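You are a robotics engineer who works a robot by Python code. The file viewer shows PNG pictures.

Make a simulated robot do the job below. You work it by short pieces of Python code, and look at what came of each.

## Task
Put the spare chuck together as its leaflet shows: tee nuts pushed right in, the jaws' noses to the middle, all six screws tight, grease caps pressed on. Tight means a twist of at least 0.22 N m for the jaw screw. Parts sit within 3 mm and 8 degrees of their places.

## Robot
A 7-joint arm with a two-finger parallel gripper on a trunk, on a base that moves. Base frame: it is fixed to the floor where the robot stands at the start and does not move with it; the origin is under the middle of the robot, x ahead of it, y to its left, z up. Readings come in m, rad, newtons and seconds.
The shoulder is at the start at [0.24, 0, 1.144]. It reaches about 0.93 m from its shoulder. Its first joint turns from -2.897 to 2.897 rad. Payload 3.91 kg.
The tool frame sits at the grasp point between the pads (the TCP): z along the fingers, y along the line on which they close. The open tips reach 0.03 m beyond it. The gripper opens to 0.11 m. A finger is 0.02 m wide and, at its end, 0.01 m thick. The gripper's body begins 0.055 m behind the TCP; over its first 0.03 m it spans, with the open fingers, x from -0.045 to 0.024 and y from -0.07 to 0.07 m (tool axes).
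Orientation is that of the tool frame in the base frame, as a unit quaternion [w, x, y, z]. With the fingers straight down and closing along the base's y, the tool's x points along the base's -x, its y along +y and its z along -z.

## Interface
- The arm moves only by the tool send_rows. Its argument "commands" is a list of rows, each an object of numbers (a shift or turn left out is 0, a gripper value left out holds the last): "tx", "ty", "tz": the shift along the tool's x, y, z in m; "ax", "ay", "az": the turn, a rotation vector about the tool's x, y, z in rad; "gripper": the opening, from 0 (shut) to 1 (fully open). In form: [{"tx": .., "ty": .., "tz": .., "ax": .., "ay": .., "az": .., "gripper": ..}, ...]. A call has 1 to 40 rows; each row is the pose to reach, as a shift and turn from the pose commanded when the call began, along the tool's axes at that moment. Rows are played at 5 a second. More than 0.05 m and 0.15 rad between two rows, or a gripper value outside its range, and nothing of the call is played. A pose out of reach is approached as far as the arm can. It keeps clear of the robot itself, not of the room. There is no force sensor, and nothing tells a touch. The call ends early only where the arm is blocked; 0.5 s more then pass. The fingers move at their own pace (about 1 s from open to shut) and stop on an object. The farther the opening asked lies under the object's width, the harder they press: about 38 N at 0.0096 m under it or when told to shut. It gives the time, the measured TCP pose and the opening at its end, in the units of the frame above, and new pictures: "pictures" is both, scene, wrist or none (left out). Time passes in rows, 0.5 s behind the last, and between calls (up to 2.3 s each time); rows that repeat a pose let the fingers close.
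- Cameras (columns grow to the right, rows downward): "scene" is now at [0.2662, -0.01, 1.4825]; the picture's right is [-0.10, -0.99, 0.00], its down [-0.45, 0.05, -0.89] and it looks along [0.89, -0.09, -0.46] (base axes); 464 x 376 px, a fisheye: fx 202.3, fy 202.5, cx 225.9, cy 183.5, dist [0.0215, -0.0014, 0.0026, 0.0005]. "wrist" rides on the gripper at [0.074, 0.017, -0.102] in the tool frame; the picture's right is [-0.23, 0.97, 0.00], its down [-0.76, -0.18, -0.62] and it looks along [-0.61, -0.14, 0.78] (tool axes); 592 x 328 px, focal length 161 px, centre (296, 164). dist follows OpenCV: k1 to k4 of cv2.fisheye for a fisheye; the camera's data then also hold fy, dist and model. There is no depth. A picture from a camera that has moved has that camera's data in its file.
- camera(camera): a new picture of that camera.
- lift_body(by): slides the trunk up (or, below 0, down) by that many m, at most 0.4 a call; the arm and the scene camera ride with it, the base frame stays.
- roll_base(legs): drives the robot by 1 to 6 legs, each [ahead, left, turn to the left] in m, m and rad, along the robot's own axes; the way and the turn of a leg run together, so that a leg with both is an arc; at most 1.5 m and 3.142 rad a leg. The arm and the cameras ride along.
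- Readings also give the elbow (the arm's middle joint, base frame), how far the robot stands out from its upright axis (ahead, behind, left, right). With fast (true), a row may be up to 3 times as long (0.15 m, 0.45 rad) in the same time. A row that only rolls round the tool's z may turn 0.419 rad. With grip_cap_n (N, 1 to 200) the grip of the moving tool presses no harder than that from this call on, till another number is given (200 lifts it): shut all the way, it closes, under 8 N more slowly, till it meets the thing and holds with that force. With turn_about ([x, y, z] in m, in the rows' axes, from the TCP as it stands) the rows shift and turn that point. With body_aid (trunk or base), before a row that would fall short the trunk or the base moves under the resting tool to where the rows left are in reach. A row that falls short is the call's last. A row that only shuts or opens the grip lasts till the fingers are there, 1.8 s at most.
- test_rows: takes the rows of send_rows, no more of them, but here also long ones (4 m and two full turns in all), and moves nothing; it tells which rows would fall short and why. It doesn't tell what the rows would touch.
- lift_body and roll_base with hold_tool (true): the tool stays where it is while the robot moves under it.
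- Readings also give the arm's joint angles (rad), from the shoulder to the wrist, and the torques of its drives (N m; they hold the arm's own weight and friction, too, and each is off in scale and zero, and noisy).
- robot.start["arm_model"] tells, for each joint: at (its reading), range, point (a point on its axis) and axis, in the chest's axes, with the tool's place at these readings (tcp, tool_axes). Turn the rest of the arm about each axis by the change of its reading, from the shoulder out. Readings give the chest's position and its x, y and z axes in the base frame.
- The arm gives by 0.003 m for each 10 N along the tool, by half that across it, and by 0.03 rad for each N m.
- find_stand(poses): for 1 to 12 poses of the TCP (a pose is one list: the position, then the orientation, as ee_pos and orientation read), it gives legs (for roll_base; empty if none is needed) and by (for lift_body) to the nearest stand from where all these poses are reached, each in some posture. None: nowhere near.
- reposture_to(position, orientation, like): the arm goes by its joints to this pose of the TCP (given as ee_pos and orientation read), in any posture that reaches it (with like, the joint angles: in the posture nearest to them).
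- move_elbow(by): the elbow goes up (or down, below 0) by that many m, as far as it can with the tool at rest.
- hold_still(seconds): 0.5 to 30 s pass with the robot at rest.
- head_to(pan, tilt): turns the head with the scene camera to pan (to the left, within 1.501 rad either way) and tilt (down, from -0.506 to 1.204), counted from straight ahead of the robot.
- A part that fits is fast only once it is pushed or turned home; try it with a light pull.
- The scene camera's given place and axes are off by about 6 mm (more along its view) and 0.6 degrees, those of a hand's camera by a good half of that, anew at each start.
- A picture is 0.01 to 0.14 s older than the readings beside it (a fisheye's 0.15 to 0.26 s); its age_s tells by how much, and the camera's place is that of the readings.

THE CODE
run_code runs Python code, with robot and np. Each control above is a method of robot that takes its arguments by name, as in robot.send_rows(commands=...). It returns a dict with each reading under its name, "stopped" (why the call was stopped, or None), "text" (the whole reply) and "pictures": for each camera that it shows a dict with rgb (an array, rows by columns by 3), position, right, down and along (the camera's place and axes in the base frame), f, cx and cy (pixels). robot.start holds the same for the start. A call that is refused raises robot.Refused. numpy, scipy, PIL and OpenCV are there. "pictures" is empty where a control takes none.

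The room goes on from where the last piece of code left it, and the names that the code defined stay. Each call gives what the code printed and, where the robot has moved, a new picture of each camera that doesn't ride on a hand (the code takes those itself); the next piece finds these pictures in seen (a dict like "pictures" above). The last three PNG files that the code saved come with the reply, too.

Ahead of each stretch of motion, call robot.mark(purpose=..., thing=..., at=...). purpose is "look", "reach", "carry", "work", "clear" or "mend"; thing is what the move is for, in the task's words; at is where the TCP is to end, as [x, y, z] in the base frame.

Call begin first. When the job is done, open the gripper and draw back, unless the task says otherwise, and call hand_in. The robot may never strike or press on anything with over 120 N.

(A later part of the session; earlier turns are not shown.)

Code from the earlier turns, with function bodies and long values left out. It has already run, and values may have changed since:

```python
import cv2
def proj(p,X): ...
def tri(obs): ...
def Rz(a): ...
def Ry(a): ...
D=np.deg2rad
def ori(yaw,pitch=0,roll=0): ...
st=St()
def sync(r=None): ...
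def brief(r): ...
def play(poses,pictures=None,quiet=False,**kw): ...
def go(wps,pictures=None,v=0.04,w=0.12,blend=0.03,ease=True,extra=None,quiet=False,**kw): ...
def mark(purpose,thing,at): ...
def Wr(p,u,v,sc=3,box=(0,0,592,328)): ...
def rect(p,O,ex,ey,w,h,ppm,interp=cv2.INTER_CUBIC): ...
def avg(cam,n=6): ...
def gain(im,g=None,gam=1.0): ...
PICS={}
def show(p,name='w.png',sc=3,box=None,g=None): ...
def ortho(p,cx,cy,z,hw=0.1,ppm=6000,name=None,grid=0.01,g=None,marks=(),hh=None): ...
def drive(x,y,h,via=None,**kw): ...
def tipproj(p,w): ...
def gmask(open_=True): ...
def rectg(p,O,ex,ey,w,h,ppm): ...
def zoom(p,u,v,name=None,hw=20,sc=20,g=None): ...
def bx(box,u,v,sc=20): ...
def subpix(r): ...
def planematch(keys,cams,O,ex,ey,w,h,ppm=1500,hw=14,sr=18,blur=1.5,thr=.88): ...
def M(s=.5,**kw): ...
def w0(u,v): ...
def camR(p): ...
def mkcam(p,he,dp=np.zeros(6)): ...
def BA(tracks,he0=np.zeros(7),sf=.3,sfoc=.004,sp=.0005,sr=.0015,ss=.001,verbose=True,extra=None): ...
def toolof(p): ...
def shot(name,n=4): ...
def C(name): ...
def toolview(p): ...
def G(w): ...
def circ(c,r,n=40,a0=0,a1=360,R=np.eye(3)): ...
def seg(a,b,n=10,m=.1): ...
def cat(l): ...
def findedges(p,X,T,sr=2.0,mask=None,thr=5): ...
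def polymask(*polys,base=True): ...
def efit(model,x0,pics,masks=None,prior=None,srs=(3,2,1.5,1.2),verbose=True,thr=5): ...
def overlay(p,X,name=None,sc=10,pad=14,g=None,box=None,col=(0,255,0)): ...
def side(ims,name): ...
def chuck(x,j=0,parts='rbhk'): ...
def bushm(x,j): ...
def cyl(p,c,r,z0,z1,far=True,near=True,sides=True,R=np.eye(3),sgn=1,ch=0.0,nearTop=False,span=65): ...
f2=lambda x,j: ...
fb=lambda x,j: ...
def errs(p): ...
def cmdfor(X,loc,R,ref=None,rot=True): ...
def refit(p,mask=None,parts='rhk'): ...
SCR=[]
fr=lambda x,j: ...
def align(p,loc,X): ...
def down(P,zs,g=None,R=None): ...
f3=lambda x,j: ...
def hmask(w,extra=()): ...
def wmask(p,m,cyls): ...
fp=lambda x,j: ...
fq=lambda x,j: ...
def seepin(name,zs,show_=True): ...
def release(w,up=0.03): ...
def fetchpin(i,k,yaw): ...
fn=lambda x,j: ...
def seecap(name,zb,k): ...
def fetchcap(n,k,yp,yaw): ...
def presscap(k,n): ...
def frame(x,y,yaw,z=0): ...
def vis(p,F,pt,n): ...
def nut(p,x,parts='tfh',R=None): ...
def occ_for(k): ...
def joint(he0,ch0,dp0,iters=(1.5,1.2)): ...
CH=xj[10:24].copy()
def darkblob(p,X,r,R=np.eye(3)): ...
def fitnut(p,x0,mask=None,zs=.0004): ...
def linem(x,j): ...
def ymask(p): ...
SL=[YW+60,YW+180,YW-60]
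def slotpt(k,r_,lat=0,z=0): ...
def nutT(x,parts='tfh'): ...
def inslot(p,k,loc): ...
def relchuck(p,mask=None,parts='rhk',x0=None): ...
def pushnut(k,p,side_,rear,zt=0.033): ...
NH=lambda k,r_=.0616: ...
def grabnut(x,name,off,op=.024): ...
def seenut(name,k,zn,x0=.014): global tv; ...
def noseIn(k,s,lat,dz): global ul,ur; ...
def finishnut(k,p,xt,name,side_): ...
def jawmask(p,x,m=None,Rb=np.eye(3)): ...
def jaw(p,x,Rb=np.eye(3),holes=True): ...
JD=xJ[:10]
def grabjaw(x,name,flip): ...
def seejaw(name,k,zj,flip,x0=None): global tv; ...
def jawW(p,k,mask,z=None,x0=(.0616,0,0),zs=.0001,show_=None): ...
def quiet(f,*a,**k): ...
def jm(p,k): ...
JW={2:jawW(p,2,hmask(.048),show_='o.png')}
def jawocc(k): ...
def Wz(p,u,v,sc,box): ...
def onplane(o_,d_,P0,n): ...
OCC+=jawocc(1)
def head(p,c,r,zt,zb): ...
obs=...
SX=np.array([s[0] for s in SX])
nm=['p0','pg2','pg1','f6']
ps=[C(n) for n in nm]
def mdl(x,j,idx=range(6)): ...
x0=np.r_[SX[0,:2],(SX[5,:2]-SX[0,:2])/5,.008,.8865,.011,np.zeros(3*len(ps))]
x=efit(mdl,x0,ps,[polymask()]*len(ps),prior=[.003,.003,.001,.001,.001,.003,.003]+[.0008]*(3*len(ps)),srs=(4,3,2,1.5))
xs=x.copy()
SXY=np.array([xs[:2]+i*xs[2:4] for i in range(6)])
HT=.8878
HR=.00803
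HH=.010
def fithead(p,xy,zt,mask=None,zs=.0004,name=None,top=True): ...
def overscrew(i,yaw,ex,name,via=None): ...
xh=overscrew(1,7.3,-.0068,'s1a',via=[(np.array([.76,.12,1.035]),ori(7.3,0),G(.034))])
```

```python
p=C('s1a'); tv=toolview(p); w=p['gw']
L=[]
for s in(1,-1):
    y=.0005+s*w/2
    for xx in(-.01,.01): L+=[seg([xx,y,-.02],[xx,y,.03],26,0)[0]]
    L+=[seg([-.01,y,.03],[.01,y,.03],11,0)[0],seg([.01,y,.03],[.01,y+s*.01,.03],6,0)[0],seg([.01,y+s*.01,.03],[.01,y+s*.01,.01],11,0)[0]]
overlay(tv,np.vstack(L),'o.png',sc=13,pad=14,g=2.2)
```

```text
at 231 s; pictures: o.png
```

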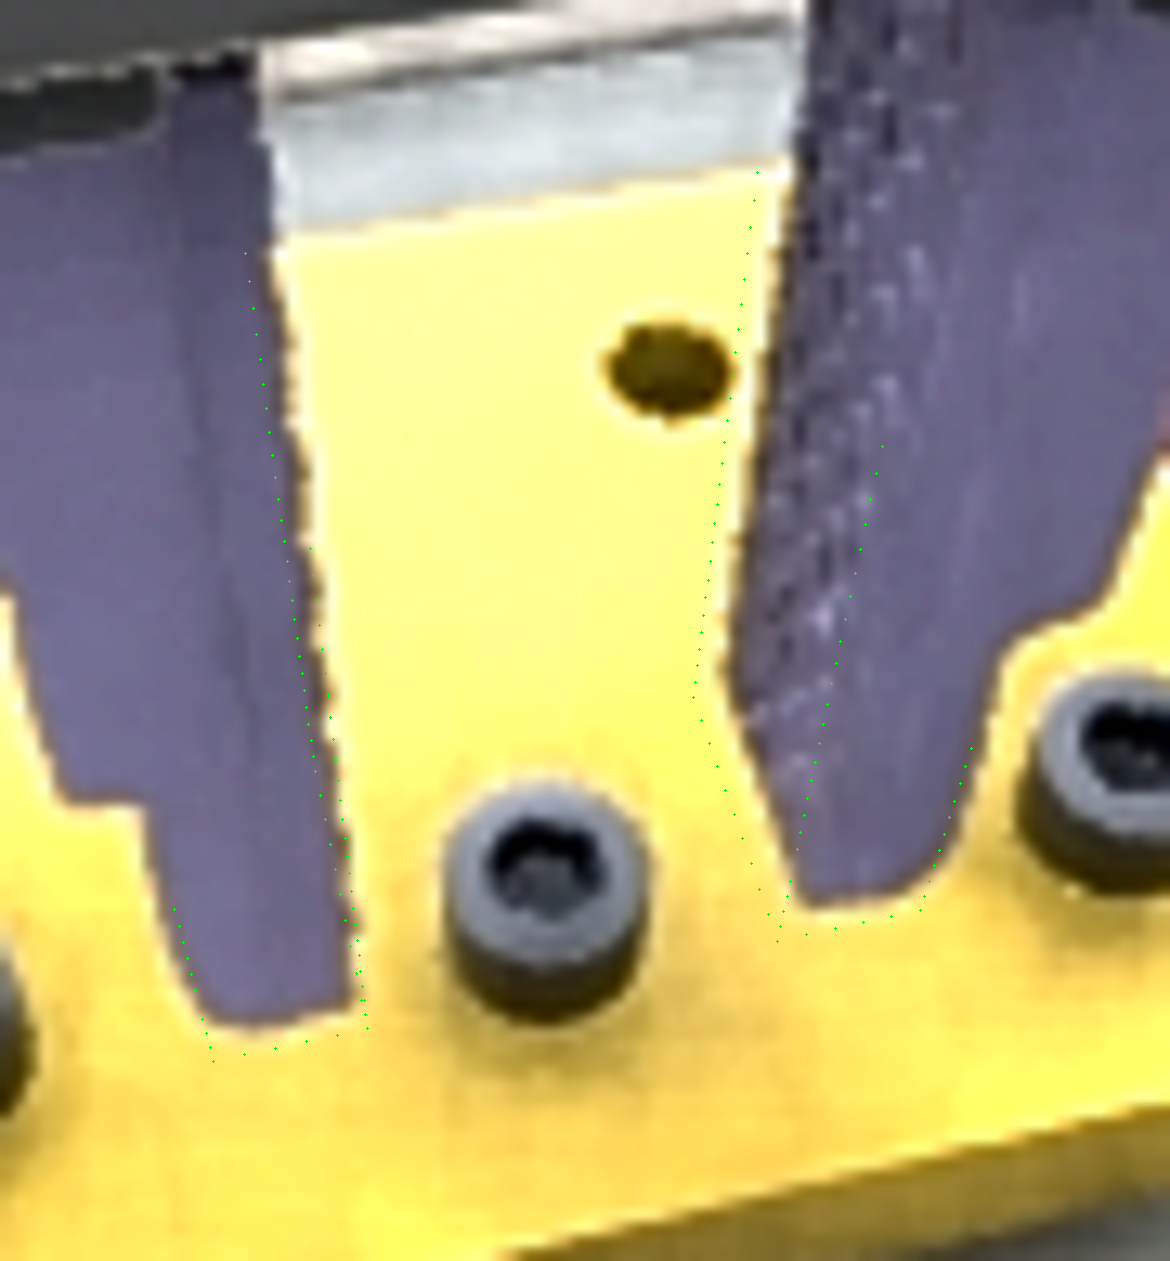

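```python
def grabscrew(xh,yaw,ex,name,zg=.9072):
    R=ori(yaw,0)
    P,Rc=cmdfor(np.r_[xh[:2],zg],[ex,.0005,0],R,PICS[name])
    r=play(down(P,[.92,.911,P[2]],G(.026),Rc)+[(P,Rc,0.0)])
    assert .012<r['grip_width']<.018
    return shot(name+'g')
p=grabscrew(xh,7.3,-.0065,'s1a')
tv=toolview(p)
def inhand(tv,x0,name=None,zs=.001):
    f=lambda x,j:cyl(tv,x[:2],HR,x[2],x[2]+HH,sides=False,span=40,nearTop=True)
    x=efit(f,x0,[tv],[None],prior=[.002,.0003,zs],srs=(3,2,1.5,1.2))
    if name: overlay(tv,f(x,0)[0],name,sc=14,pad=18)
    return x
xi=inhand(tv,[-.0065,.0005,p['tcp'][2]-.8874],'o.png')
```

```text
t 232.6 pos [0.8682 0.2423 0.9063] err mm [-0.4  1.5 -1.3] rot err deg [ 0.29  0.11 -0.07] grip 0.0146 stopped None
   q [0.871, 1.58, -1.63, 1.772, 1.574, -1.506, 0.901] tau [-0.23, 11.52, 11.41, -0.48, 0.09, 0.02, -0.08] elbow [0.6541, -0.0482, 1.1328]
s1ag tcp(cam) [0.8683 0.2427 0.9066] minus cmd mm [-0.2  2.  -1. ] deg [ 0.2   0.16 -0.14]
fit [-6.53, 0.04, 19.75] 
  sd [0.27, 0.11, 0.44] n [57] rms 0.72
at 233 s; pictures: scene, o.png
```

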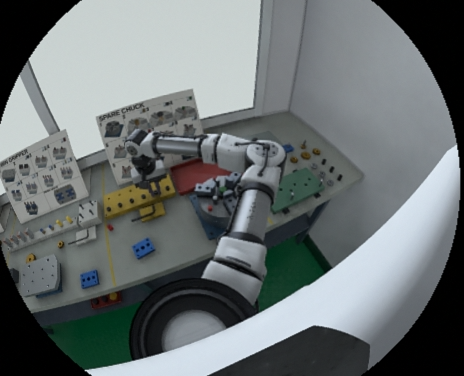

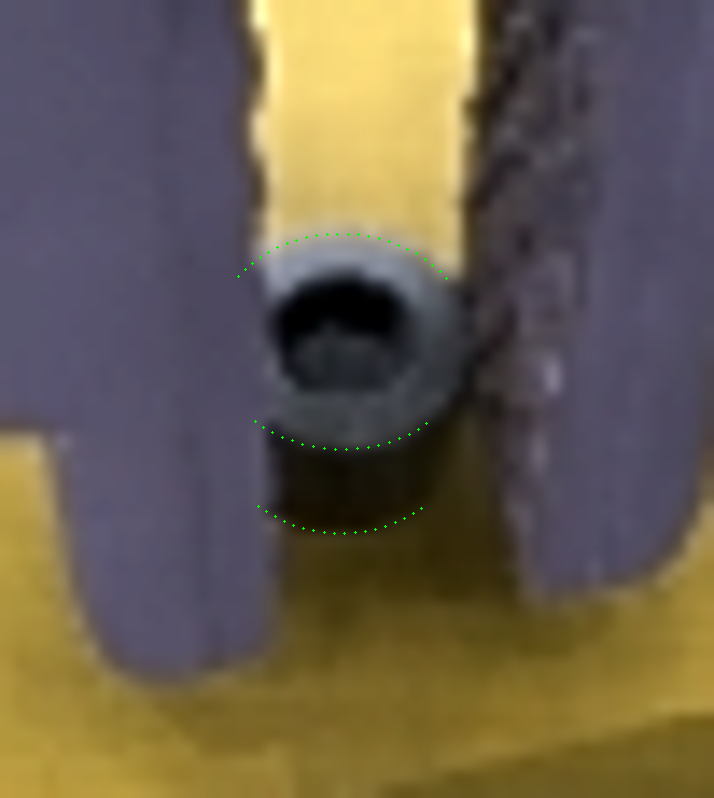

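```python
def hole(k,inner,z=None): return np.r_[slotpt(k,JW[k][0]+(-1 if inner else 1)*JD[5],JW[k][1])[:2],CH[8]+JD[3] if z is None else z]
H=hole(1,True); mark('carry','screw',H+[0,0,.035])
P=st.p+[0,.0008,0]
play(down(P,[.913,.925,.945,.965,.975],0.))
p=shot('s1b'); tv=toolview(p)
overlay(tv,np.array([[-.0065,0,.02],[-.0065,0,.055]]),'o.png',sc=16,pad=20,g=2.)
```

```text
t 234.0 pos [0.8674 0.2423 0.9753] err mm [-1.2  0.7  0.3] rot err deg [ 0.29  0.11 -0.07] grip 0.0145 stopped None
   q [0.871, 1.637, -1.527, 1.766, 1.653, -1.595, 0.901] tau [0.59, 12.06, 11.58, -0.6, 0.12, -0.1, -0.01] elbow [0.6535, -0.0505, 1.1672]
s1b tcp(cam) [0.8681 0.2429 0.9742] minus cmd mm [-0.5  1.3 -0.8] deg [ 0.37  0.14 -0.12]
at 234 s; pictures: scene, o.png
```

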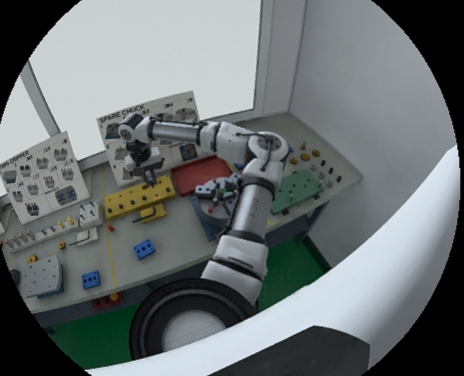

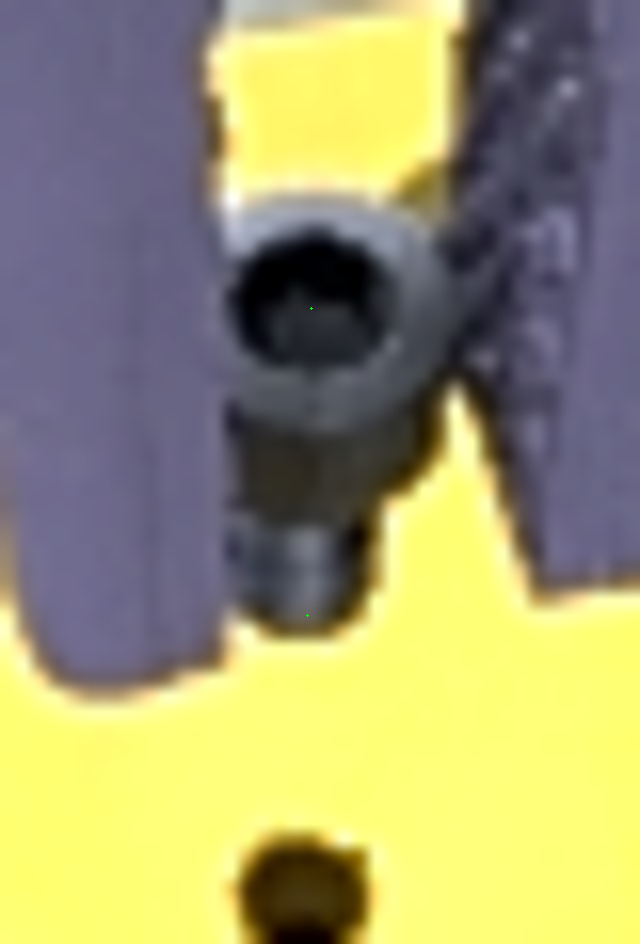

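```python
def screwT(tv,x,L,rs,tip=True,ch=.0008):
    "x: head top centre (3), tilt about tool y"
    R=Ry(x[3]); c=np.array(x[:3]); d=R.T@(np.array(tv['position'])-c); a=np.rad2deg(np.arctan2(d[1],d[0])); Z=R[:,2]
    E=[circ(c,HR-.0002,20,a+180-45,a+180+60,R),circ(c,HR-.0004,14,a-50,a+35,R),circ(c+Z*HH,HR-.0002,14,a-30,a+60,R),circ(c,.0046,14,R=R)]
    if tip:
        E+=[circ(c+Z*(HH+L),rs-ch,14,a-45,a+55,R)]
        e=c+rs*R@[np.cos(D(a+85)),np.sin(D(a+85)),0]; E+=[seg(e+Z*(HH+.009),e+Z*(HH+L-.002),6)]
    return cat(E)
x=efit(lambda x,j:screwT(tv,x,x[4],x[5]),[-.0065,0,.0195,0,.021,.0048],[tv],None,prior=[.002,.0005,.0004,.01,.005,.001],srs=(2,1.5,1.2))
overlay(tv,screwT(tv,x,x[4],x[5])[0],'o.png',sc=20,pad=10,g=1.5)
q=C('s1b')
xr=efit(lambda x,j:circ([x[0],x[1],.8745],x[2],30),[*xh[:2],.005],[q],None,prior=[.003,.003,.002],srs=(2.5,2,1.5))
overlay(q,circ([xr[0],xr[1],.8745],xr[2],30)[0],'o2.png',sc=20,pad=10,g=1.5)
```

```text
fit [-6.17, 0.02, 19.21, -3.44, 20.43, 5.21] 
  sd [0.21, 0.08, 0.32, 7.05, 0.56, 0.13] n [76] rms 0.75
fit [873.26, 244.83, 5.1] 
  sd [0.09, 0.09, 0.06] n [30] rms 0.57
at 234 s; pictures: o.png, o2.png
```

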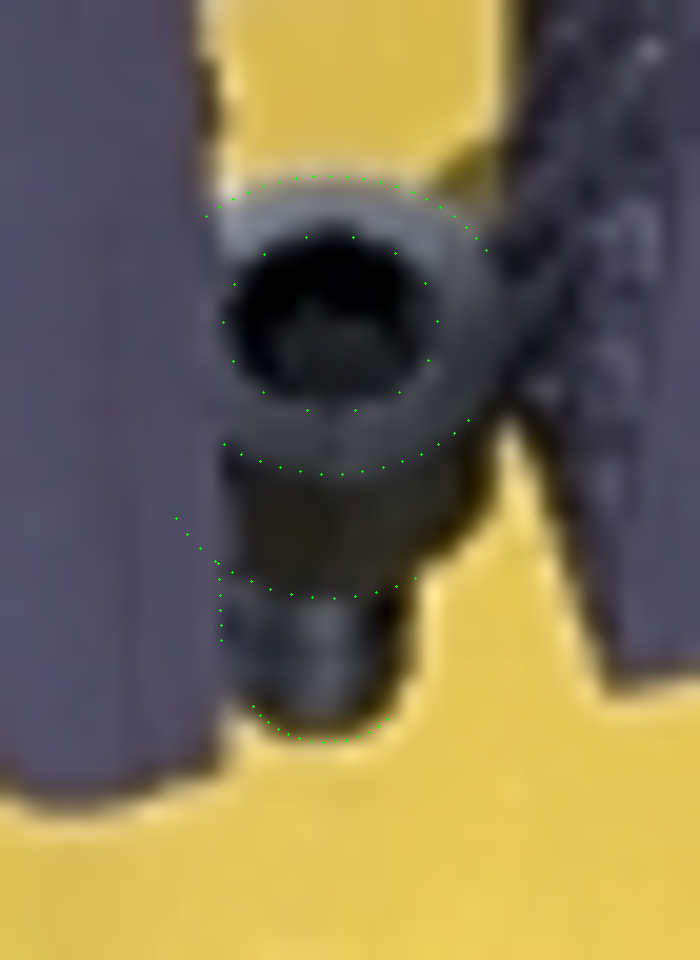

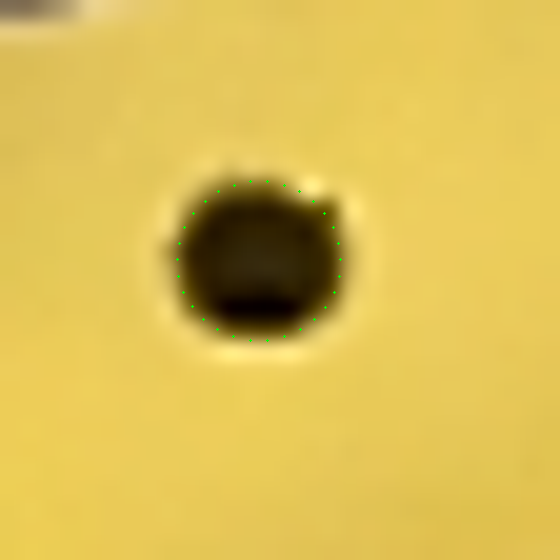

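```python
SLEN=.0205; xi=x[:4].copy()
def tipof(xi): return np.array(xi[:3])+Ry(xi[3])@[0,0,HH+SLEN]
R=ori(SL[1]+180,0); P=H+[0,0,.005]-R@tipof(xi)
go([(np.array([.83,.215,1.03]),R,0.),(P+[0,0,.04],R,0.),(P,R,0.)],blend=.03)
def smask(tv,xi,w):
    m=hmask(w+.002); c=np.array(xi[:3])
    pts=np.vstack([circ(c,.009)[0],circ(c+[0,0,HH],.009)[0],circ(c+[0,0,HH+SLEN+.001],.006)[0]])
    cv2.fillConvexPoly(m,cv2.convexHull(np.round(proj(tv,pts)).astype(np.int32)),0); return m
p=shot('s1c'); tv=toolview(p)
xw=jawW(p,1,smask(tv,xi,p['gw']),z=0,zs=.0005,show_='o.png')
Hs=np.r_[slotpt(1,xw[0]-JD[5],xw[1]-xw[2]*JD[5])[:2],CH[8]+JD[3]+xw[3]]
T=p['tcp']+p['R']@tipof(xi); print('hole-tip mm',(Hs-T)*1e3)
overlay(p,np.vstack([jaw(p,np.r_[slotpt(1,xw[0],xw[1])[:2],D(SL[1])+xw[2],CH[8]+xw[3],JD])[0],screwT(tv,xi,SLEN,.005)[0]@p['R'].T+p['tcp']]),'o.png',sc=12,pad=12)
```

```text
t 236.5 pos [0.6952 0.012  1.0145] err mm [-0.9  0.3 -1.4] rot err deg [ 0.12 -0.11 -0.11] grip 0.0145 stopped None
   q [1.7, 1.648, -1.372, 2.251, 1.758, -1.676, 0.569] tau [-0.26, 9.46, 9.94, -1.63, 0.13, -0.02, -0.01] elbow [0.3981, -0.1914, 1.1759]
s1c tcp(cam) [0.6952 0.0123 1.0157] minus cmd mm [-0.9  0.6 -0.3] deg [ 0.05  0.01 -0.15]
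fit [62.81, -0.0, -1.8, 1.82] 
  sd [0.12, 0.1, 6.07, 0.34] n [49] rms 1.12
hole-tip mm [-0.2634 -0.8491 -2.9063]
at 237 s; pictures: scene, o.png
```

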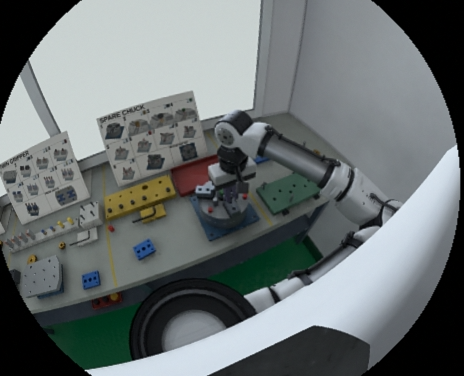

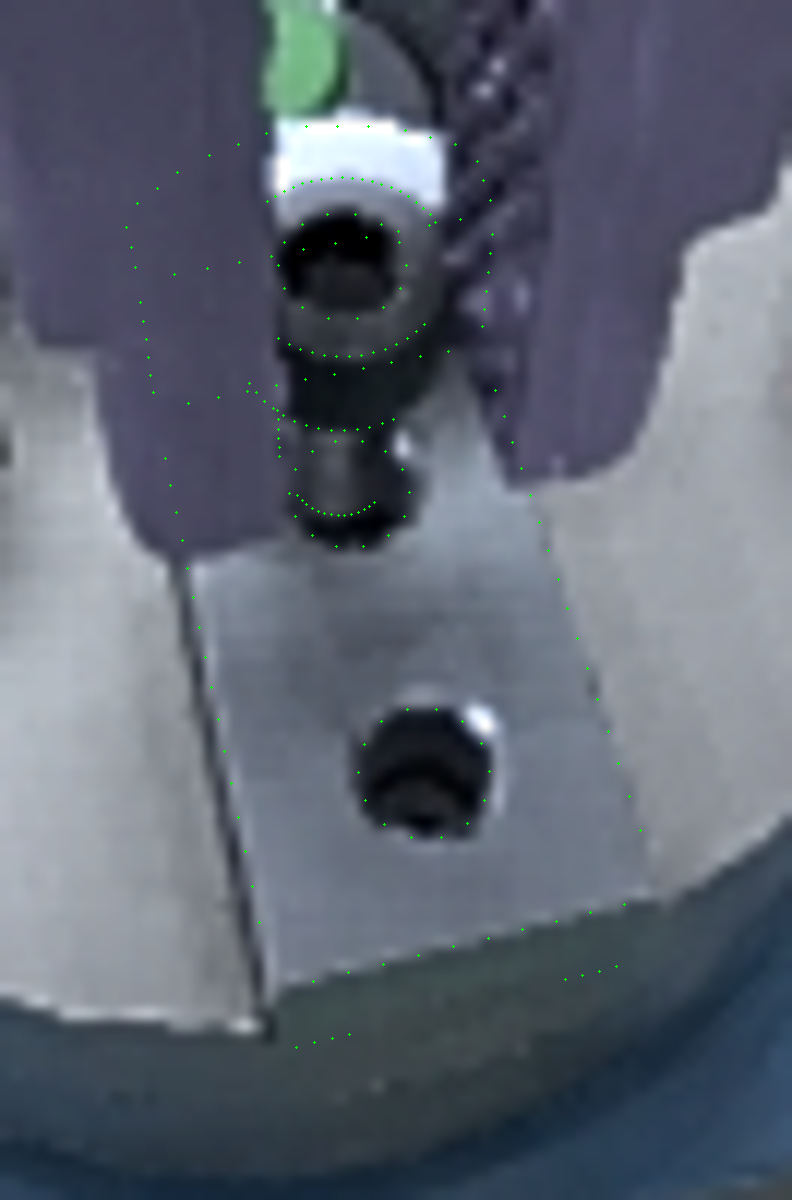

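```python
P=st.p+[.0003,-.0009,0]
r=play(down(P,[P[2]-.002,P[2]-.006,P[2]-.0095],0.))
p=shot('s1d'); tv=toolview(p)
x=efit(lambda x,j:screwT(tv,x,SLEN,.005,False),xi,[tv],None,prior=[.002,.0005,.0004,.01],srs=(2,1.5,1.2))
xw=jawW(p,1,smask(tv,xi,p['gw']),z=0,zs=.0001)
overlay(p,np.vstack([jaw(p,np.r_[slotpt(1,xw[0],xw[1])[:2],D(SL[1])+xw[2],CH[8]+xw[3],JD])[0],screwT(tv,x,SLEN,.005,False)[0]@p['R'].T+p['tcp']]),'o.png',sc=12,pad=12)
```

```text
t 237.4 pos [0.6959 0.0111 1.0059] err mm [-0.5  0.3 -0.5] rot err deg [ 0.12 -0.11 -0.11] grip 0.0145 stopped None
   q [1.7, 1.634, -1.395, 2.253, 1.731, -1.665, 0.569] tau [0.41, 9.05, 9.83, -1.27, 0.06, 0.1, -0.07] elbow [0.4005, -0.1947, 1.168]
s1d tcp(cam) [0.6961 0.0125 1.0057] minus cmd mm [-0.3  1.7 -0.8] deg [ 0.12 -0.06 -0.03]
fit [-5.82, -0.08, 18.75, -12.83] 
  sd [0.21, 0.09, 0.33, 7.67] n [54] rms 0.98
fit [62.54, -0.35, -1.53, 0.08] 
  sd [0.07, 0.1, 6.79, 0.1] n [44] rms 1.17
at 237 s; pictures: scene, o.png
```

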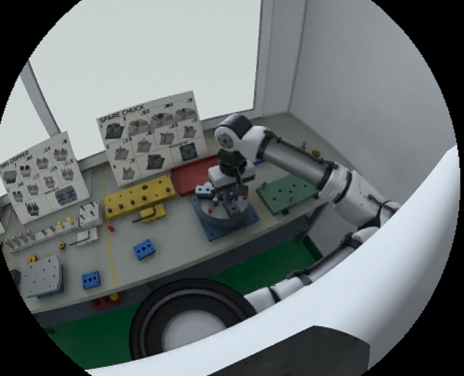

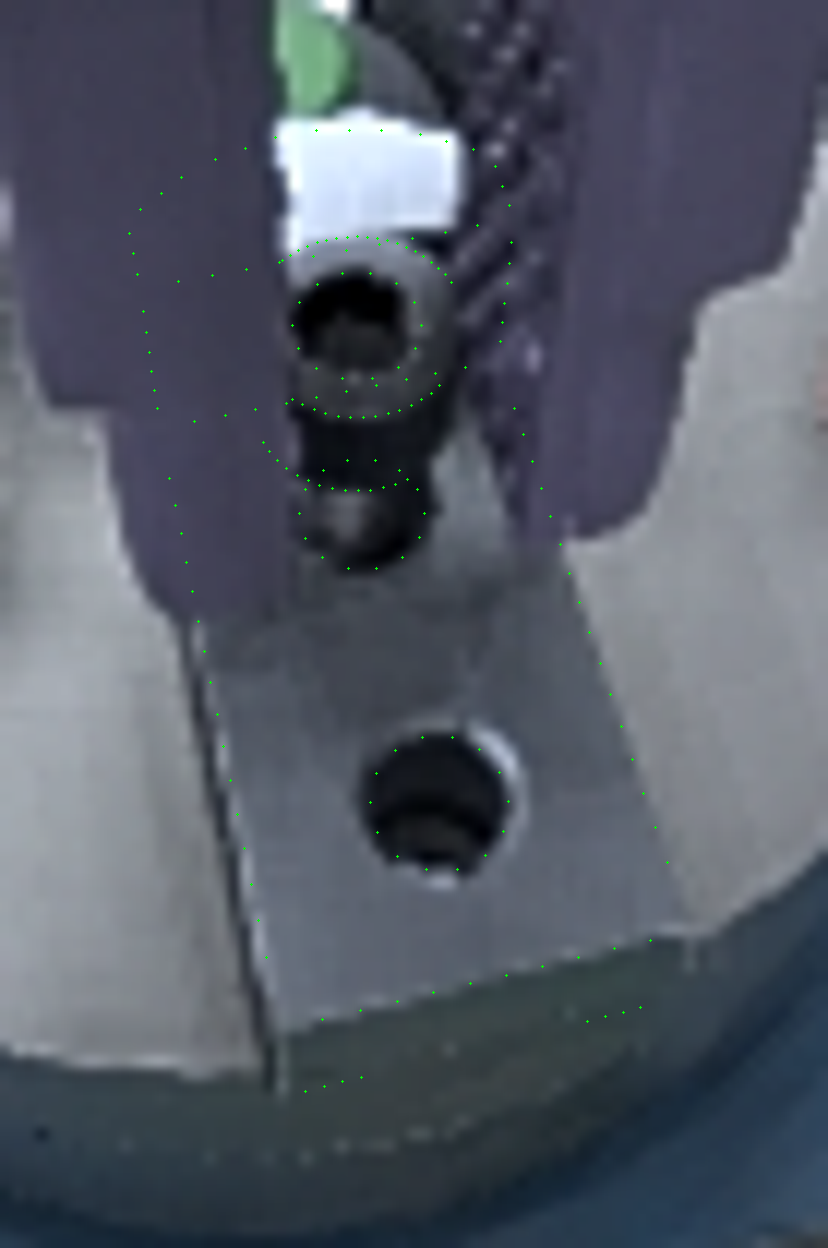

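```python
def jmask(p,k,xi=None):
    m=jm(p,k)
    return wmask(p,m,OCC)
def look(name,k,x0,sh=True,zs=.0004):
    "picture; true tool pose from the chuck; head in the tool frame; jaw on the slot"
    p=shot(name); tv=toolview(p)
    x=quiet(efit,lambda x,j:screwT(tv,x,SLEN,.005,False),x0,[tv],None,prior=[.002,.0005,zs,.01],srs=(2,1.5,1.2))
    p=quiet(refit,p,jmask(p,k),'rk')
    xw=quiet(jawW,p,k,smask(tv,x,p['gw']),z=0,zs=.0001)
    top=p['tcp']+p['R']@x[:3]
    print(' tcp true',p['tcp'],'-cmd',np.round((p['tcp']-p['cmd'][0])*1e3,1),'head in tool',np.round(x*1e3,1),'\n head in slot',np.round(inslot(p,k,x[:3])*1e3,2),'gap under head',round((top[2]-HH-CH[8]-JD[3])*1e3,2),'jaw',np.round(xw*1e3,1))
    if sh: overlay(p,np.vstack([jaw(p,np.r_[slotpt(k,xw[0],xw[1])[:2],D(SL[k])+xw[2],CH[8]+xw[3],JD])[0],screwT(tv,x,SLEN,.005,False)[0]@p['R'].T+p['tcp']]),'o.png',sc=10,pad=12)
    return p,x,xw
P=st.p.copy()
r=play(down(P,[1.001,.997,.995],0.))
p,x,xw=look('s1e',1,xi)
```

```text
t 238.2 pos [0.6965 0.0111 0.9956] err mm [0.1 0.3 0.6] rot err deg [ 0.    0.   -0.11] grip 0.0145 stopped None
   q [1.7, 1.618, -1.419, 2.258, 1.705, -1.656, 0.571] tau [-0.65, 9.21, 9.62, -0.72, 0.03, 0.42, -0.01] elbow [0.3971, -0.1891, 1.1622]
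s1e tcp(cam) [0.6964 0.0102 0.9951] minus cmd mm [-0.  -0.6  0.1] deg [ 0.    0.01 -0.14]
 tcp true [0.6968 0.0116 0.995 ] -cmd [ 0.5  0.8 -0. ] head in tool [ -5.6   0.2  18.1 -18. ] 
 head in slot [49.22 -0.02 45.41] gap under head 5.63 jaw [61.9  0.1  2.8  0.1]
at 238 s; pictures: scene, o.png
```

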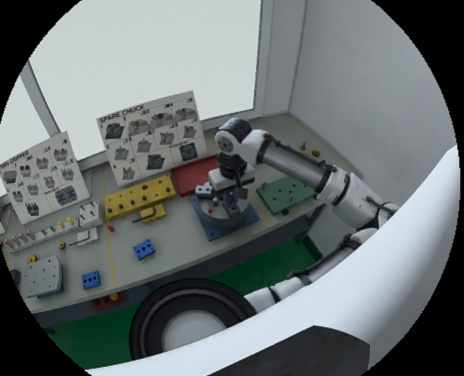

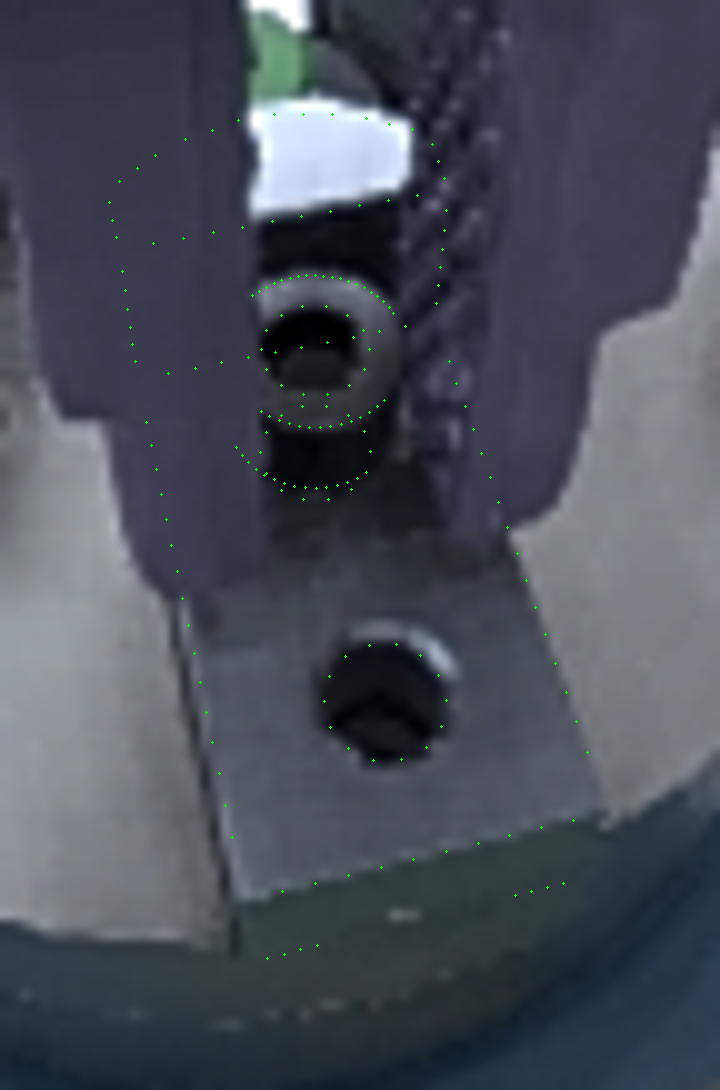

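```python
EX=-.0063
Y0=SL[1]+180-360
dRc=st.R@ori(Y0,0).T
A=st.p+st.R@[EX,0,0]
def pose(A,yaw,ex,g,dz=0.,dR=np.eye(3)):
    R=dR@ori(yaw,0); return (A+[0,0,dz]-R@[ex,0,0],R,g)
mark('work','screw',A)
ps_=[pose(A,Y0+a,EX,0.) for a in(7,14,20,20)]+[pose(A,Y0+a,EX,0.,-.001) for a in(20,12,4,-4,-12,-20)]
r=play(ps_)
p,x,xw=look('s1f',1,xi,zs=.00005)
```

```text
t 240.6 pos [0.6962 0.0137 0.9945] err mm [-0.3  0.8  0.5] rot err deg [-0.04 -0.34  0.15] grip 0.015 stopped None
   q [1.702, 1.646, -1.428, 2.264, 1.717, -1.63, 0.918] tau [-0.39, 9.11, 8.24, -0.81, 0.14, 0.55, -0.09] elbow [0.3992, -0.1909, 1.1703]
s1f tcp(cam) [0.6968 0.0131 0.9942] minus cmd mm [0.3 0.1 0.2] deg [-0.12 -0.15  0.28]
 tcp true [0.6968 0.0139 0.9941] -cmd [0.3 1.  0.1] head in tool [ -5.6  -0.2  19.2 -12.5] 
 head in slot [49.3   0.02 43.5 ] gap under head 3.72 jaw [61.8 -0.4 -7.3  0.1]
at 241 s; pictures: scene, o.png
```

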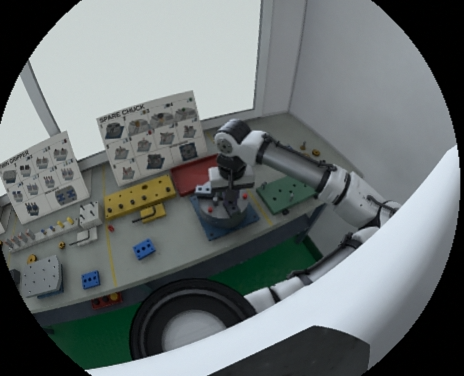

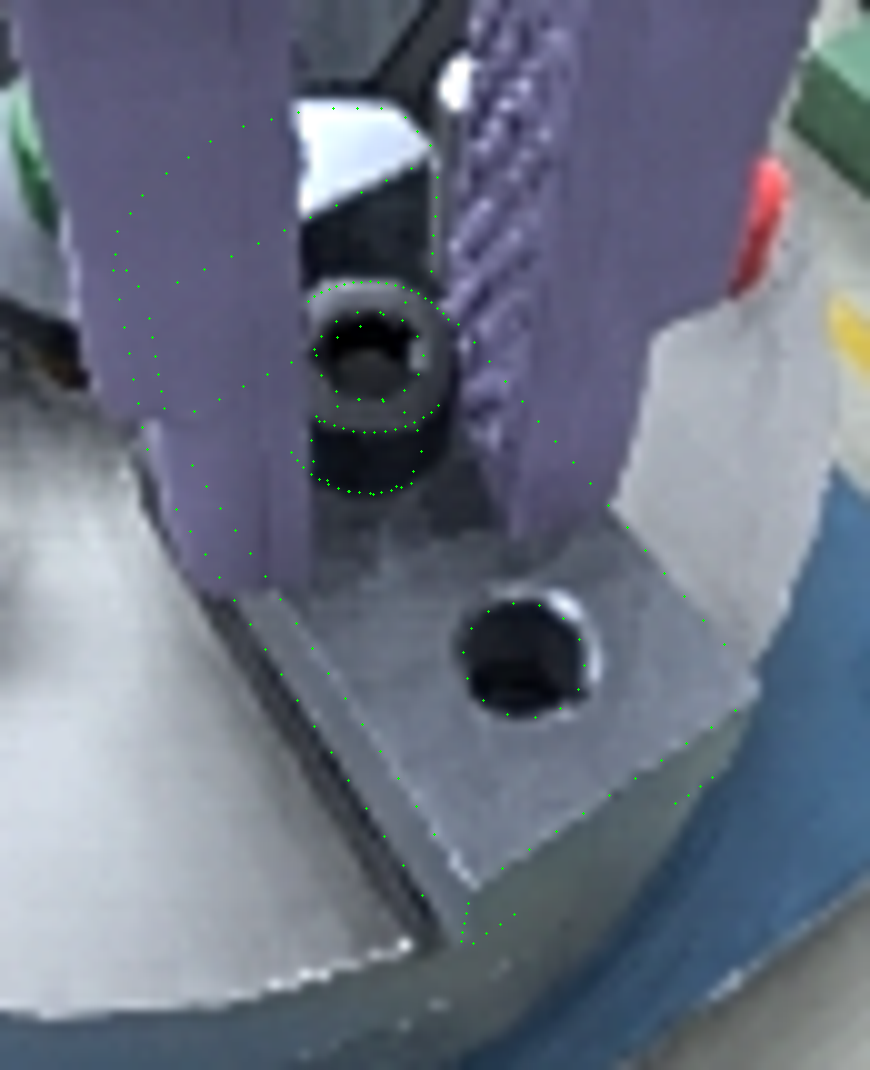

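```python
def turnrows(seq,ex,quiet_=False,**kw):
    "seq of (angle clockwise from now in deg, shift of the screw axis in the base frame, gripper)"
    R0=st.R.copy(); A0=st.p+R0@[ex,0,0]; rows=[]
    for a,d,g in seq:
        t=R0.T@np.array(d,float); rows.append(dict(tx=float(t[0]),ty=float(t[1]),tz=float(t[2]),az=float(D(a)),gripper=float(g)))
    r=robot.send_rows(commands=rows,turn_about=[float(ex),0.,0.],**kw)
    a,d,g=seq[-1]; st.R=R0@Rz(D(a)); st.p=A0+np.array(d,float)-st.R@[ex,0,0]; st.g=g; st.r=r
    if not quiet_ or r['stopped']: brief(r)
    if r['stopped']: print(r['text']); sync(r)
    return r
Z3=np.zeros(3); GO=G(.021)
def ramp(a0,a1,d,g):
    n=int(np.ceil(abs(a1-a0)/23.9)); return [(a0+(a1-a0)*(i+1)/n,d,g) for i in range(n)]
up=np.array([0,0,.0008]); seq=[]
for i in range(4):
    seq+=[(0,Z3,GO),(0,up,GO)]+ramp(0,-41,up,GO)+[(-41,up,0.),(-41,Z3,0.)]+ramp(-41,0,Z3,0.)
r=turnrows(seq,EX)
p,x,xw=look('s1g',1,x,zs=.00005)
```

```text
Traceback (most recent call last):
  File "code121", line 17, in <module>
    r=turnrows(seq,EX)
  File "code121", line 6, in turnrows
    r=robot.send_rows(commands=rows,turn_about=[float(ex),0.,0.],**kw)
Refused: row 3 steps farther than a row can; nothing moved
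at 241 s; pictures: scene
```

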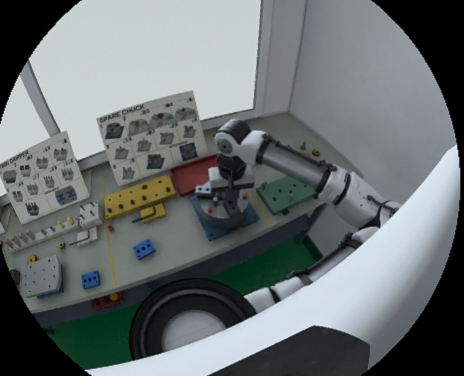

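```python
def ramp(a0,a1,d,g,step=8.55,d0=None):
    n=int(np.ceil(abs(a1-a0)/step)); return [(a0+(a1-a0)*(i+1)/n,d,g) for i in range(n)]
seq=[]
for i in range(3):
    seq+=[(0,Z3,GO)]+ramp(0,-42,up,GO)+[(-42,up,0.)]+ramp(-42,0,Z3,0.)
r=turnrows(seq,EX)
p,x,xw=look('s1g',1,x,zs=.00005)
```

```text
t 251.7 pos [0.6953 0.0135 0.992 ] err mm [-1.2  0.6 -2. ] rot err deg [-0.01 -0.11 -0.31] grip 0.015 stopped None
   q [1.7, 1.641, -1.436, 2.264, 1.71, -1.63, 0.927] tau [0.38, 8.81, 9.5, -0.62, 0.51, -0.11, -0.06] elbow [0.3992, -0.1909, 1.1703]
s1g tcp(cam) [0.6971 0.0131 0.9927] minus cmd mm [ 0.6  0.1 -1.3] deg [ 0.01 -0.08 -0.29]
 tcp true [0.6965 0.0134 0.9932] -cmd [-0.   0.5 -0.8] head in tool [ -5.4  -0.1  19.2 -27.2] 
 head in slot [49.88  0.32 42.57] gap under head 2.79 jaw [62.   0.  -5.9  0.1]
at 252 s; pictures: scene, o.png
```

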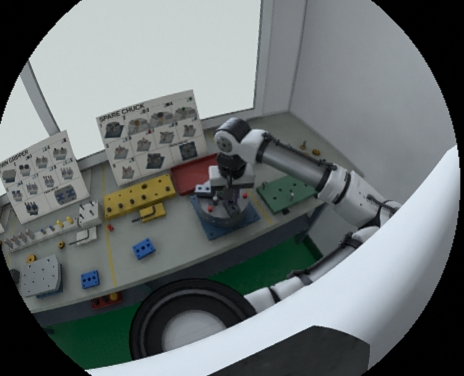

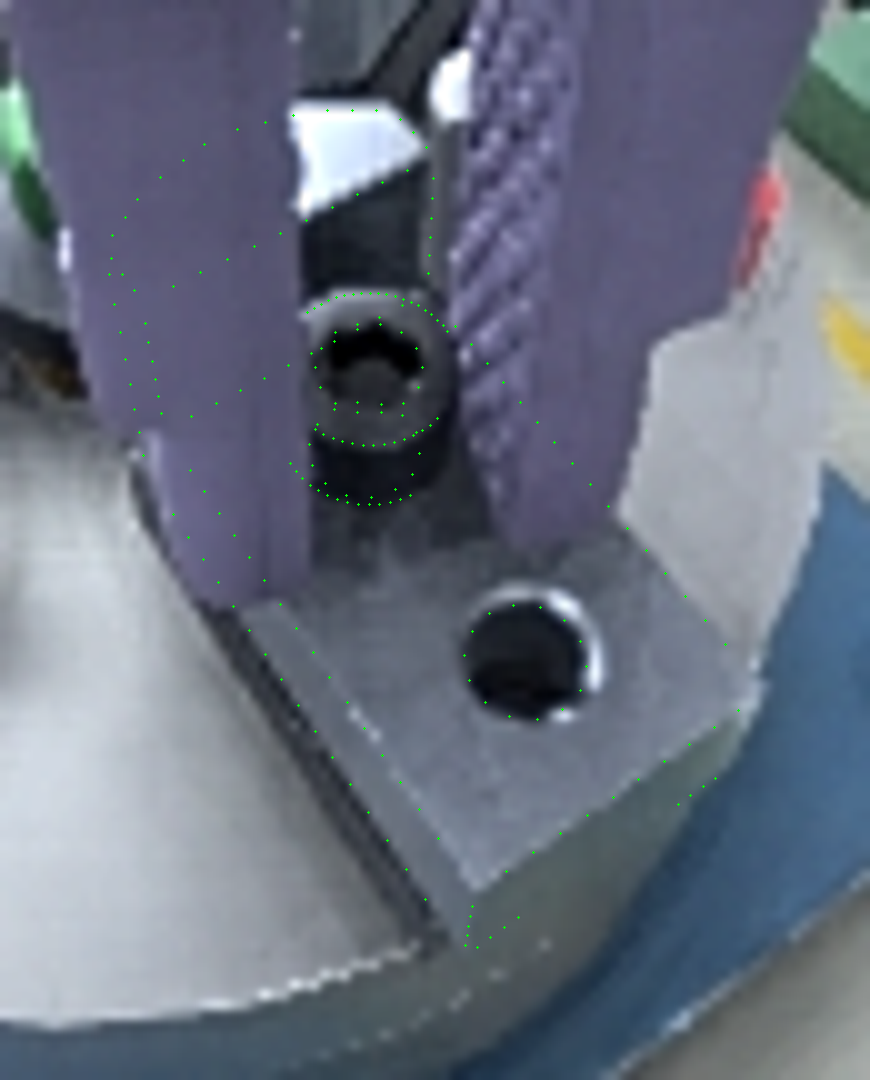

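```python
def headW(p,c,z,full=False):
    c=np.r_[c[:2],z]; d=np.array(p['position'])-c; a=np.rad2deg(np.arctan2(d[1],d[0]))
    E=[circ(c,HR-.0002,20,a+180-55,a+180+40),circ(c,HR-.0004,14,a-35,a+50),circ(c-[0,0,HH],HR-.0002,14,a-25,a+55)]
    return cat(E)
def gap(name,k,inner,g0=.003,sh=None,xj=None):
    p=C(name); p=quiet(refit,p,jmask(p,k),'rk'); s=-1 if inner else 1
    m=hmask(p['gw']+.001); ms=[m]
    xw0=JW[k][:3] if xj is None else xj
    for kk,inn in SCR+[(k,inner)]:
        if kk==k: m=wmask(p,m,[(hole(kk,inn),.0095,CH[8]+JD[3],CH[8]+JD[3]+HH+(g0+.002 if inn==inner else .001))])
    xw=quiet(jawW,p,k,m,z=0,x0=xw0,zs=.00005)
    c=slotpt(k,xw[0]+s*JD[5],xw[1]+s*xw[2]*JD[5]); z0=CH[8]+JD[3]+HH
    lat=Rz(D(SL[k]))@[0,1,0]
    f=lambda x,j:headW(p,c+lat*x[1],z0+x[0])
    x=quiet(efit,f,[g0,0],[p],[hmask(p['gw']+.003) if p['gw']>.02 else None],prior=[.005,.001],srs=(2.5,2,1.5,1.2))
    print(name,'gap mm %.2f'%(x[0]*1e3),'lat %.2f'%(x[1]*1e3),'jaw',np.round(xw[:3]*1e3,2),'tcp z',round(p['tcp'][2],4),'axis in tool',np.round(p['R'].T@(np.r_[c[:2],z0+x[0]]-p['tcp'])*1e3,2))
    if sh: overlay(p,np.vstack([jaw(p,np.r_[slotpt(k,xw[0],xw[1])[:2],D(SL[k])+xw[2],CH[8],JD])[0],f(x,0)[0]]),sh,sc=10,pad=12)
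    return x[0],xw,p
SCR=[]
for n in('s1e','s1f','s1g'): gap(n,1,True,.004)
```

```text
s1e gap mm 6.36 lat -0.12 jaw [61.9   0.18  2.83] tcp z 0.995 axis in tool [-5.24  0.03 17.39]
s1f gap mm 4.24 lat 0.01 jaw [61.77 -0.34 -8.03] tcp z 0.9941 axis in tool [-5.43 -0.03 18.67]
s1g gap mm 2.21 lat 0.35 jaw [61.97  0.07 -7.18] tcp z 0.9932 axis in tool [-5.59  0.11 19.75]
at 252 s; pictures: none, as the robot has not moved
```

```python
r=turnrows(seq,EX)
p=shot('s1h'); g,xw,p=gap('s1h',1,True,.001,'o.png')
```

```text
t 262.9 pos [0.6955 0.0136 0.9923] err mm [-1.   0.7 -1.7] rot err deg [ 0.    0.   -0.31] grip 0.0152 stopped None
   q [1.698, 1.634, -1.435, 2.262, 1.709, -1.635, 0.927] tau [-0.45, 9.23, 8.93, -0.76, 0.47, 0.33, -0.04] elbow [0.3987, -0.1908, 1.1688]
s1h tcp(cam) [0.6961 0.0134 0.9939] minus cmd mm [-0.4  0.4 -0.1] deg [ 0.05  0.12 -0.3 ]
s1h gap mm 1.70 lat 0.49 jaw [ 61.86   0.02 -11.98] tcp z 0.9938 axis in tool [-5.67 -0.08 20.86]
at 263 s; pictures: scene, o.png
```

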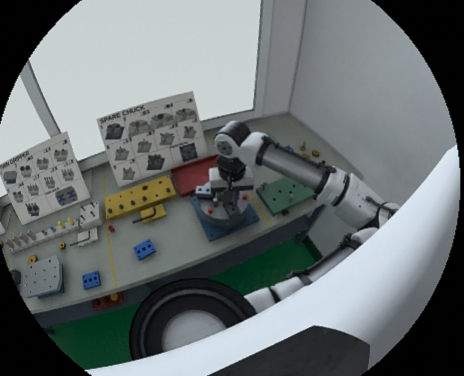

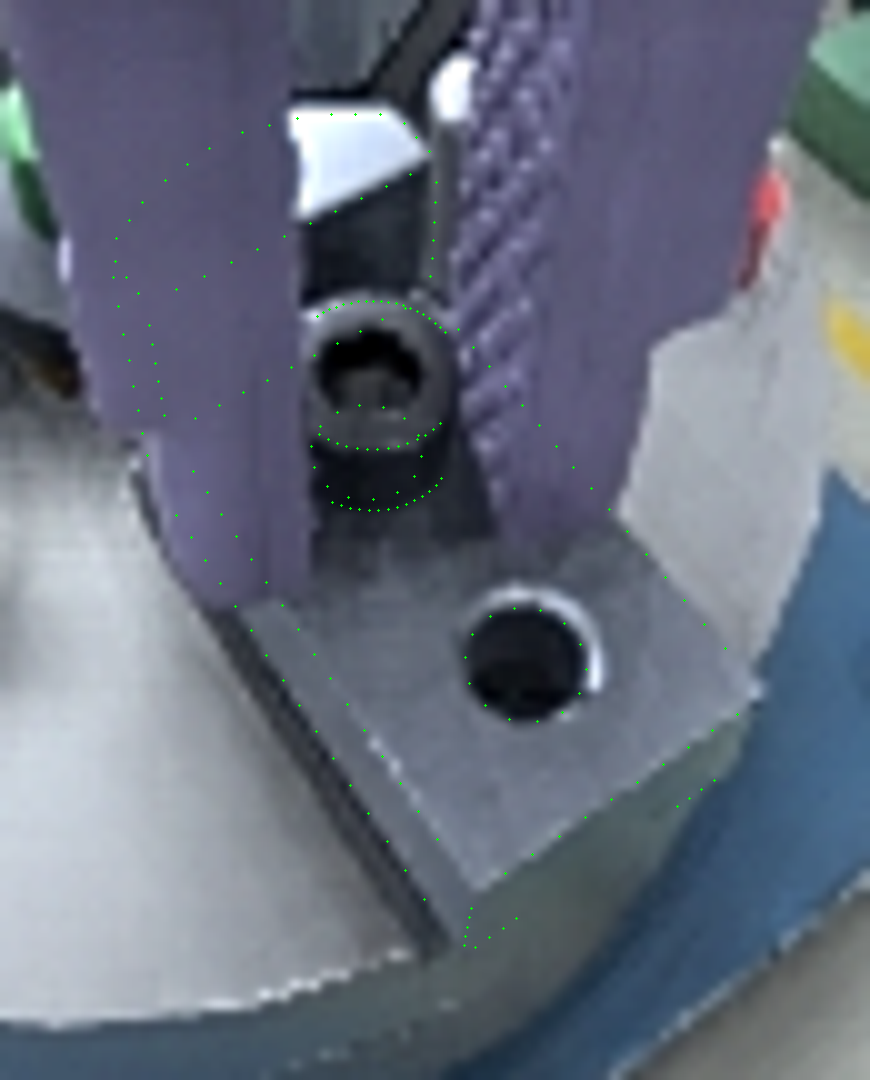

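```python
r=turnrows(seq,EX)
p=shot('s1i'); g,xw,p=gap('s1i',1,True,.001,'o.png')
```

```text
t 274.0 pos [0.6967 0.0136 0.9943] err mm [0.2 0.7 0.3] rot err deg [-0.22  0.14 -0.19] grip 0.0152 stopped None
   q [1.695, 1.614, -1.45, 2.264, 1.681, -1.641, 0.927] tau [-0.97, 8.82, 8.52, -0.3, 0.53, 0.51, -0.01] elbow [0.4045, -0.1903, 1.1686]
s1i tcp(cam) [0.6962 0.0137 0.9929] minus cmd mm [-0.2  0.8 -1.1] deg [-0.2   0.21 -0.12]
s1i gap mm 1.04 lat 0.73 jaw [62.78 -0.2  -3.89] tcp z 0.9936 axis in tool [-4.01  0.38 21.31]
at 274 s; pictures: scene, o.png
```

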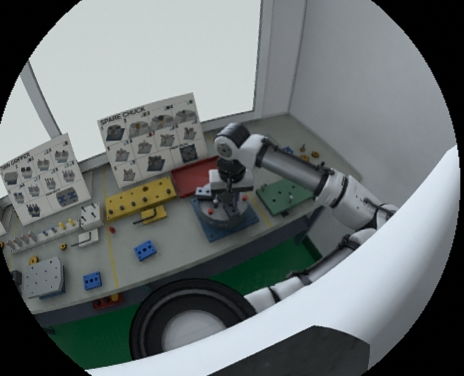

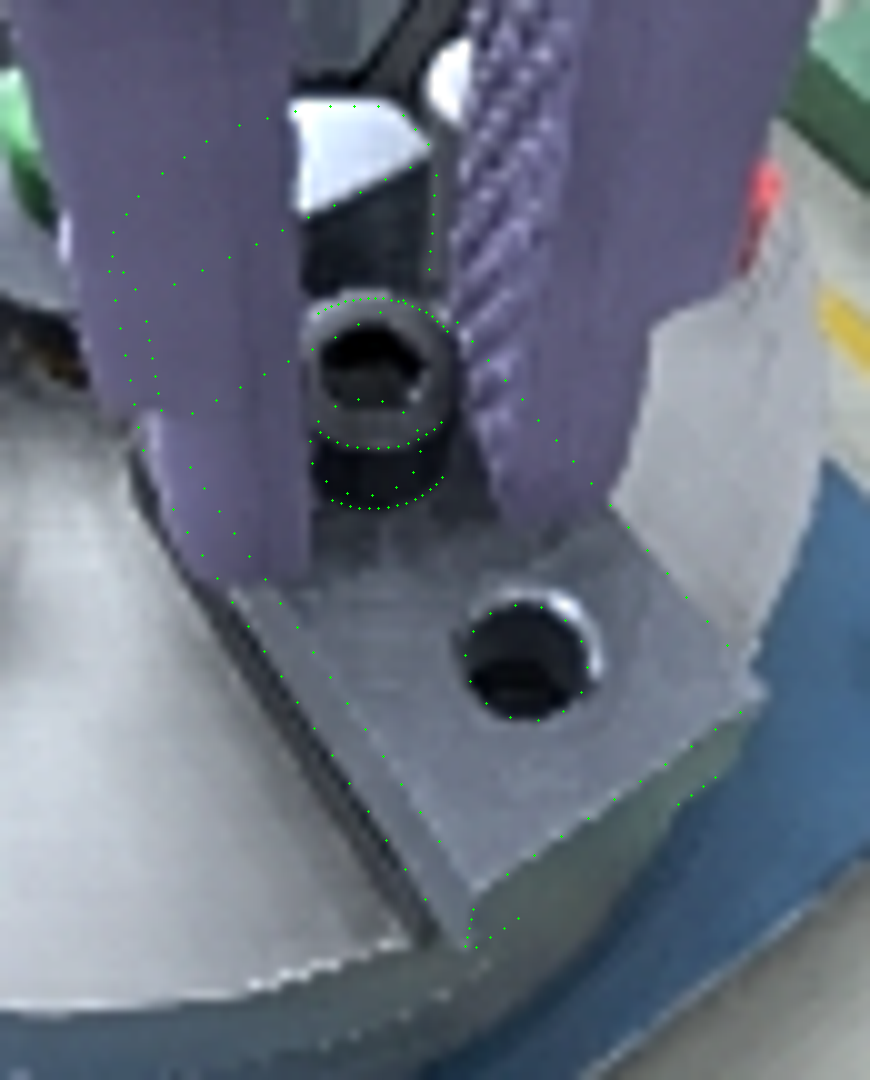

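```python
U=lambda k:Rz(D(SL[k]))@np.array([1.,0,0])
u=U(1); inw=-.0007*u; out=.0005*u
seq=[(0,-.0012*u,0.),(0,-.0012*u,GO)]
for i in range(3):
    if i: seq+=[(0,inw,GO)]
    seq+=ramp(0,-42,up+out,GO)+[(-42,up+out,0.)]+ramp(-42,0,inw,0.)
r=turnrows(seq,EX)
p=shot('s1j'); g,xw,p=gap('s1j',1,True,.0005,'o.png')
```

```text
t 285.1 pos [0.6963 0.0141 0.994 ] err mm [-0.9  1.1  0. ] rot err deg [ 0.27  0.32 -0.08] grip 0.0149 stopped None
   q [1.695, 1.564, -1.473, 2.269, 1.634, -1.651, 0.927] tau [-0.74, 9.09, 10.52, -1.07, -0.35, 1.09, -0.02] elbow [0.4005, -0.1921, 1.1673]
s1j tcp(cam) [0.6954 0.0129 0.9941] minus cmd mm [-1.7 -0.1  0.1] deg [ 0.16  0.23 -0.08]
s1j gap mm 5.65 lat -0.96 jaw [62.78 -0.09 -8.38] tcp z 0.994 axis in tool [-4.85 -0.43 17.07]
at 285 s; pictures: scene, o.png
```

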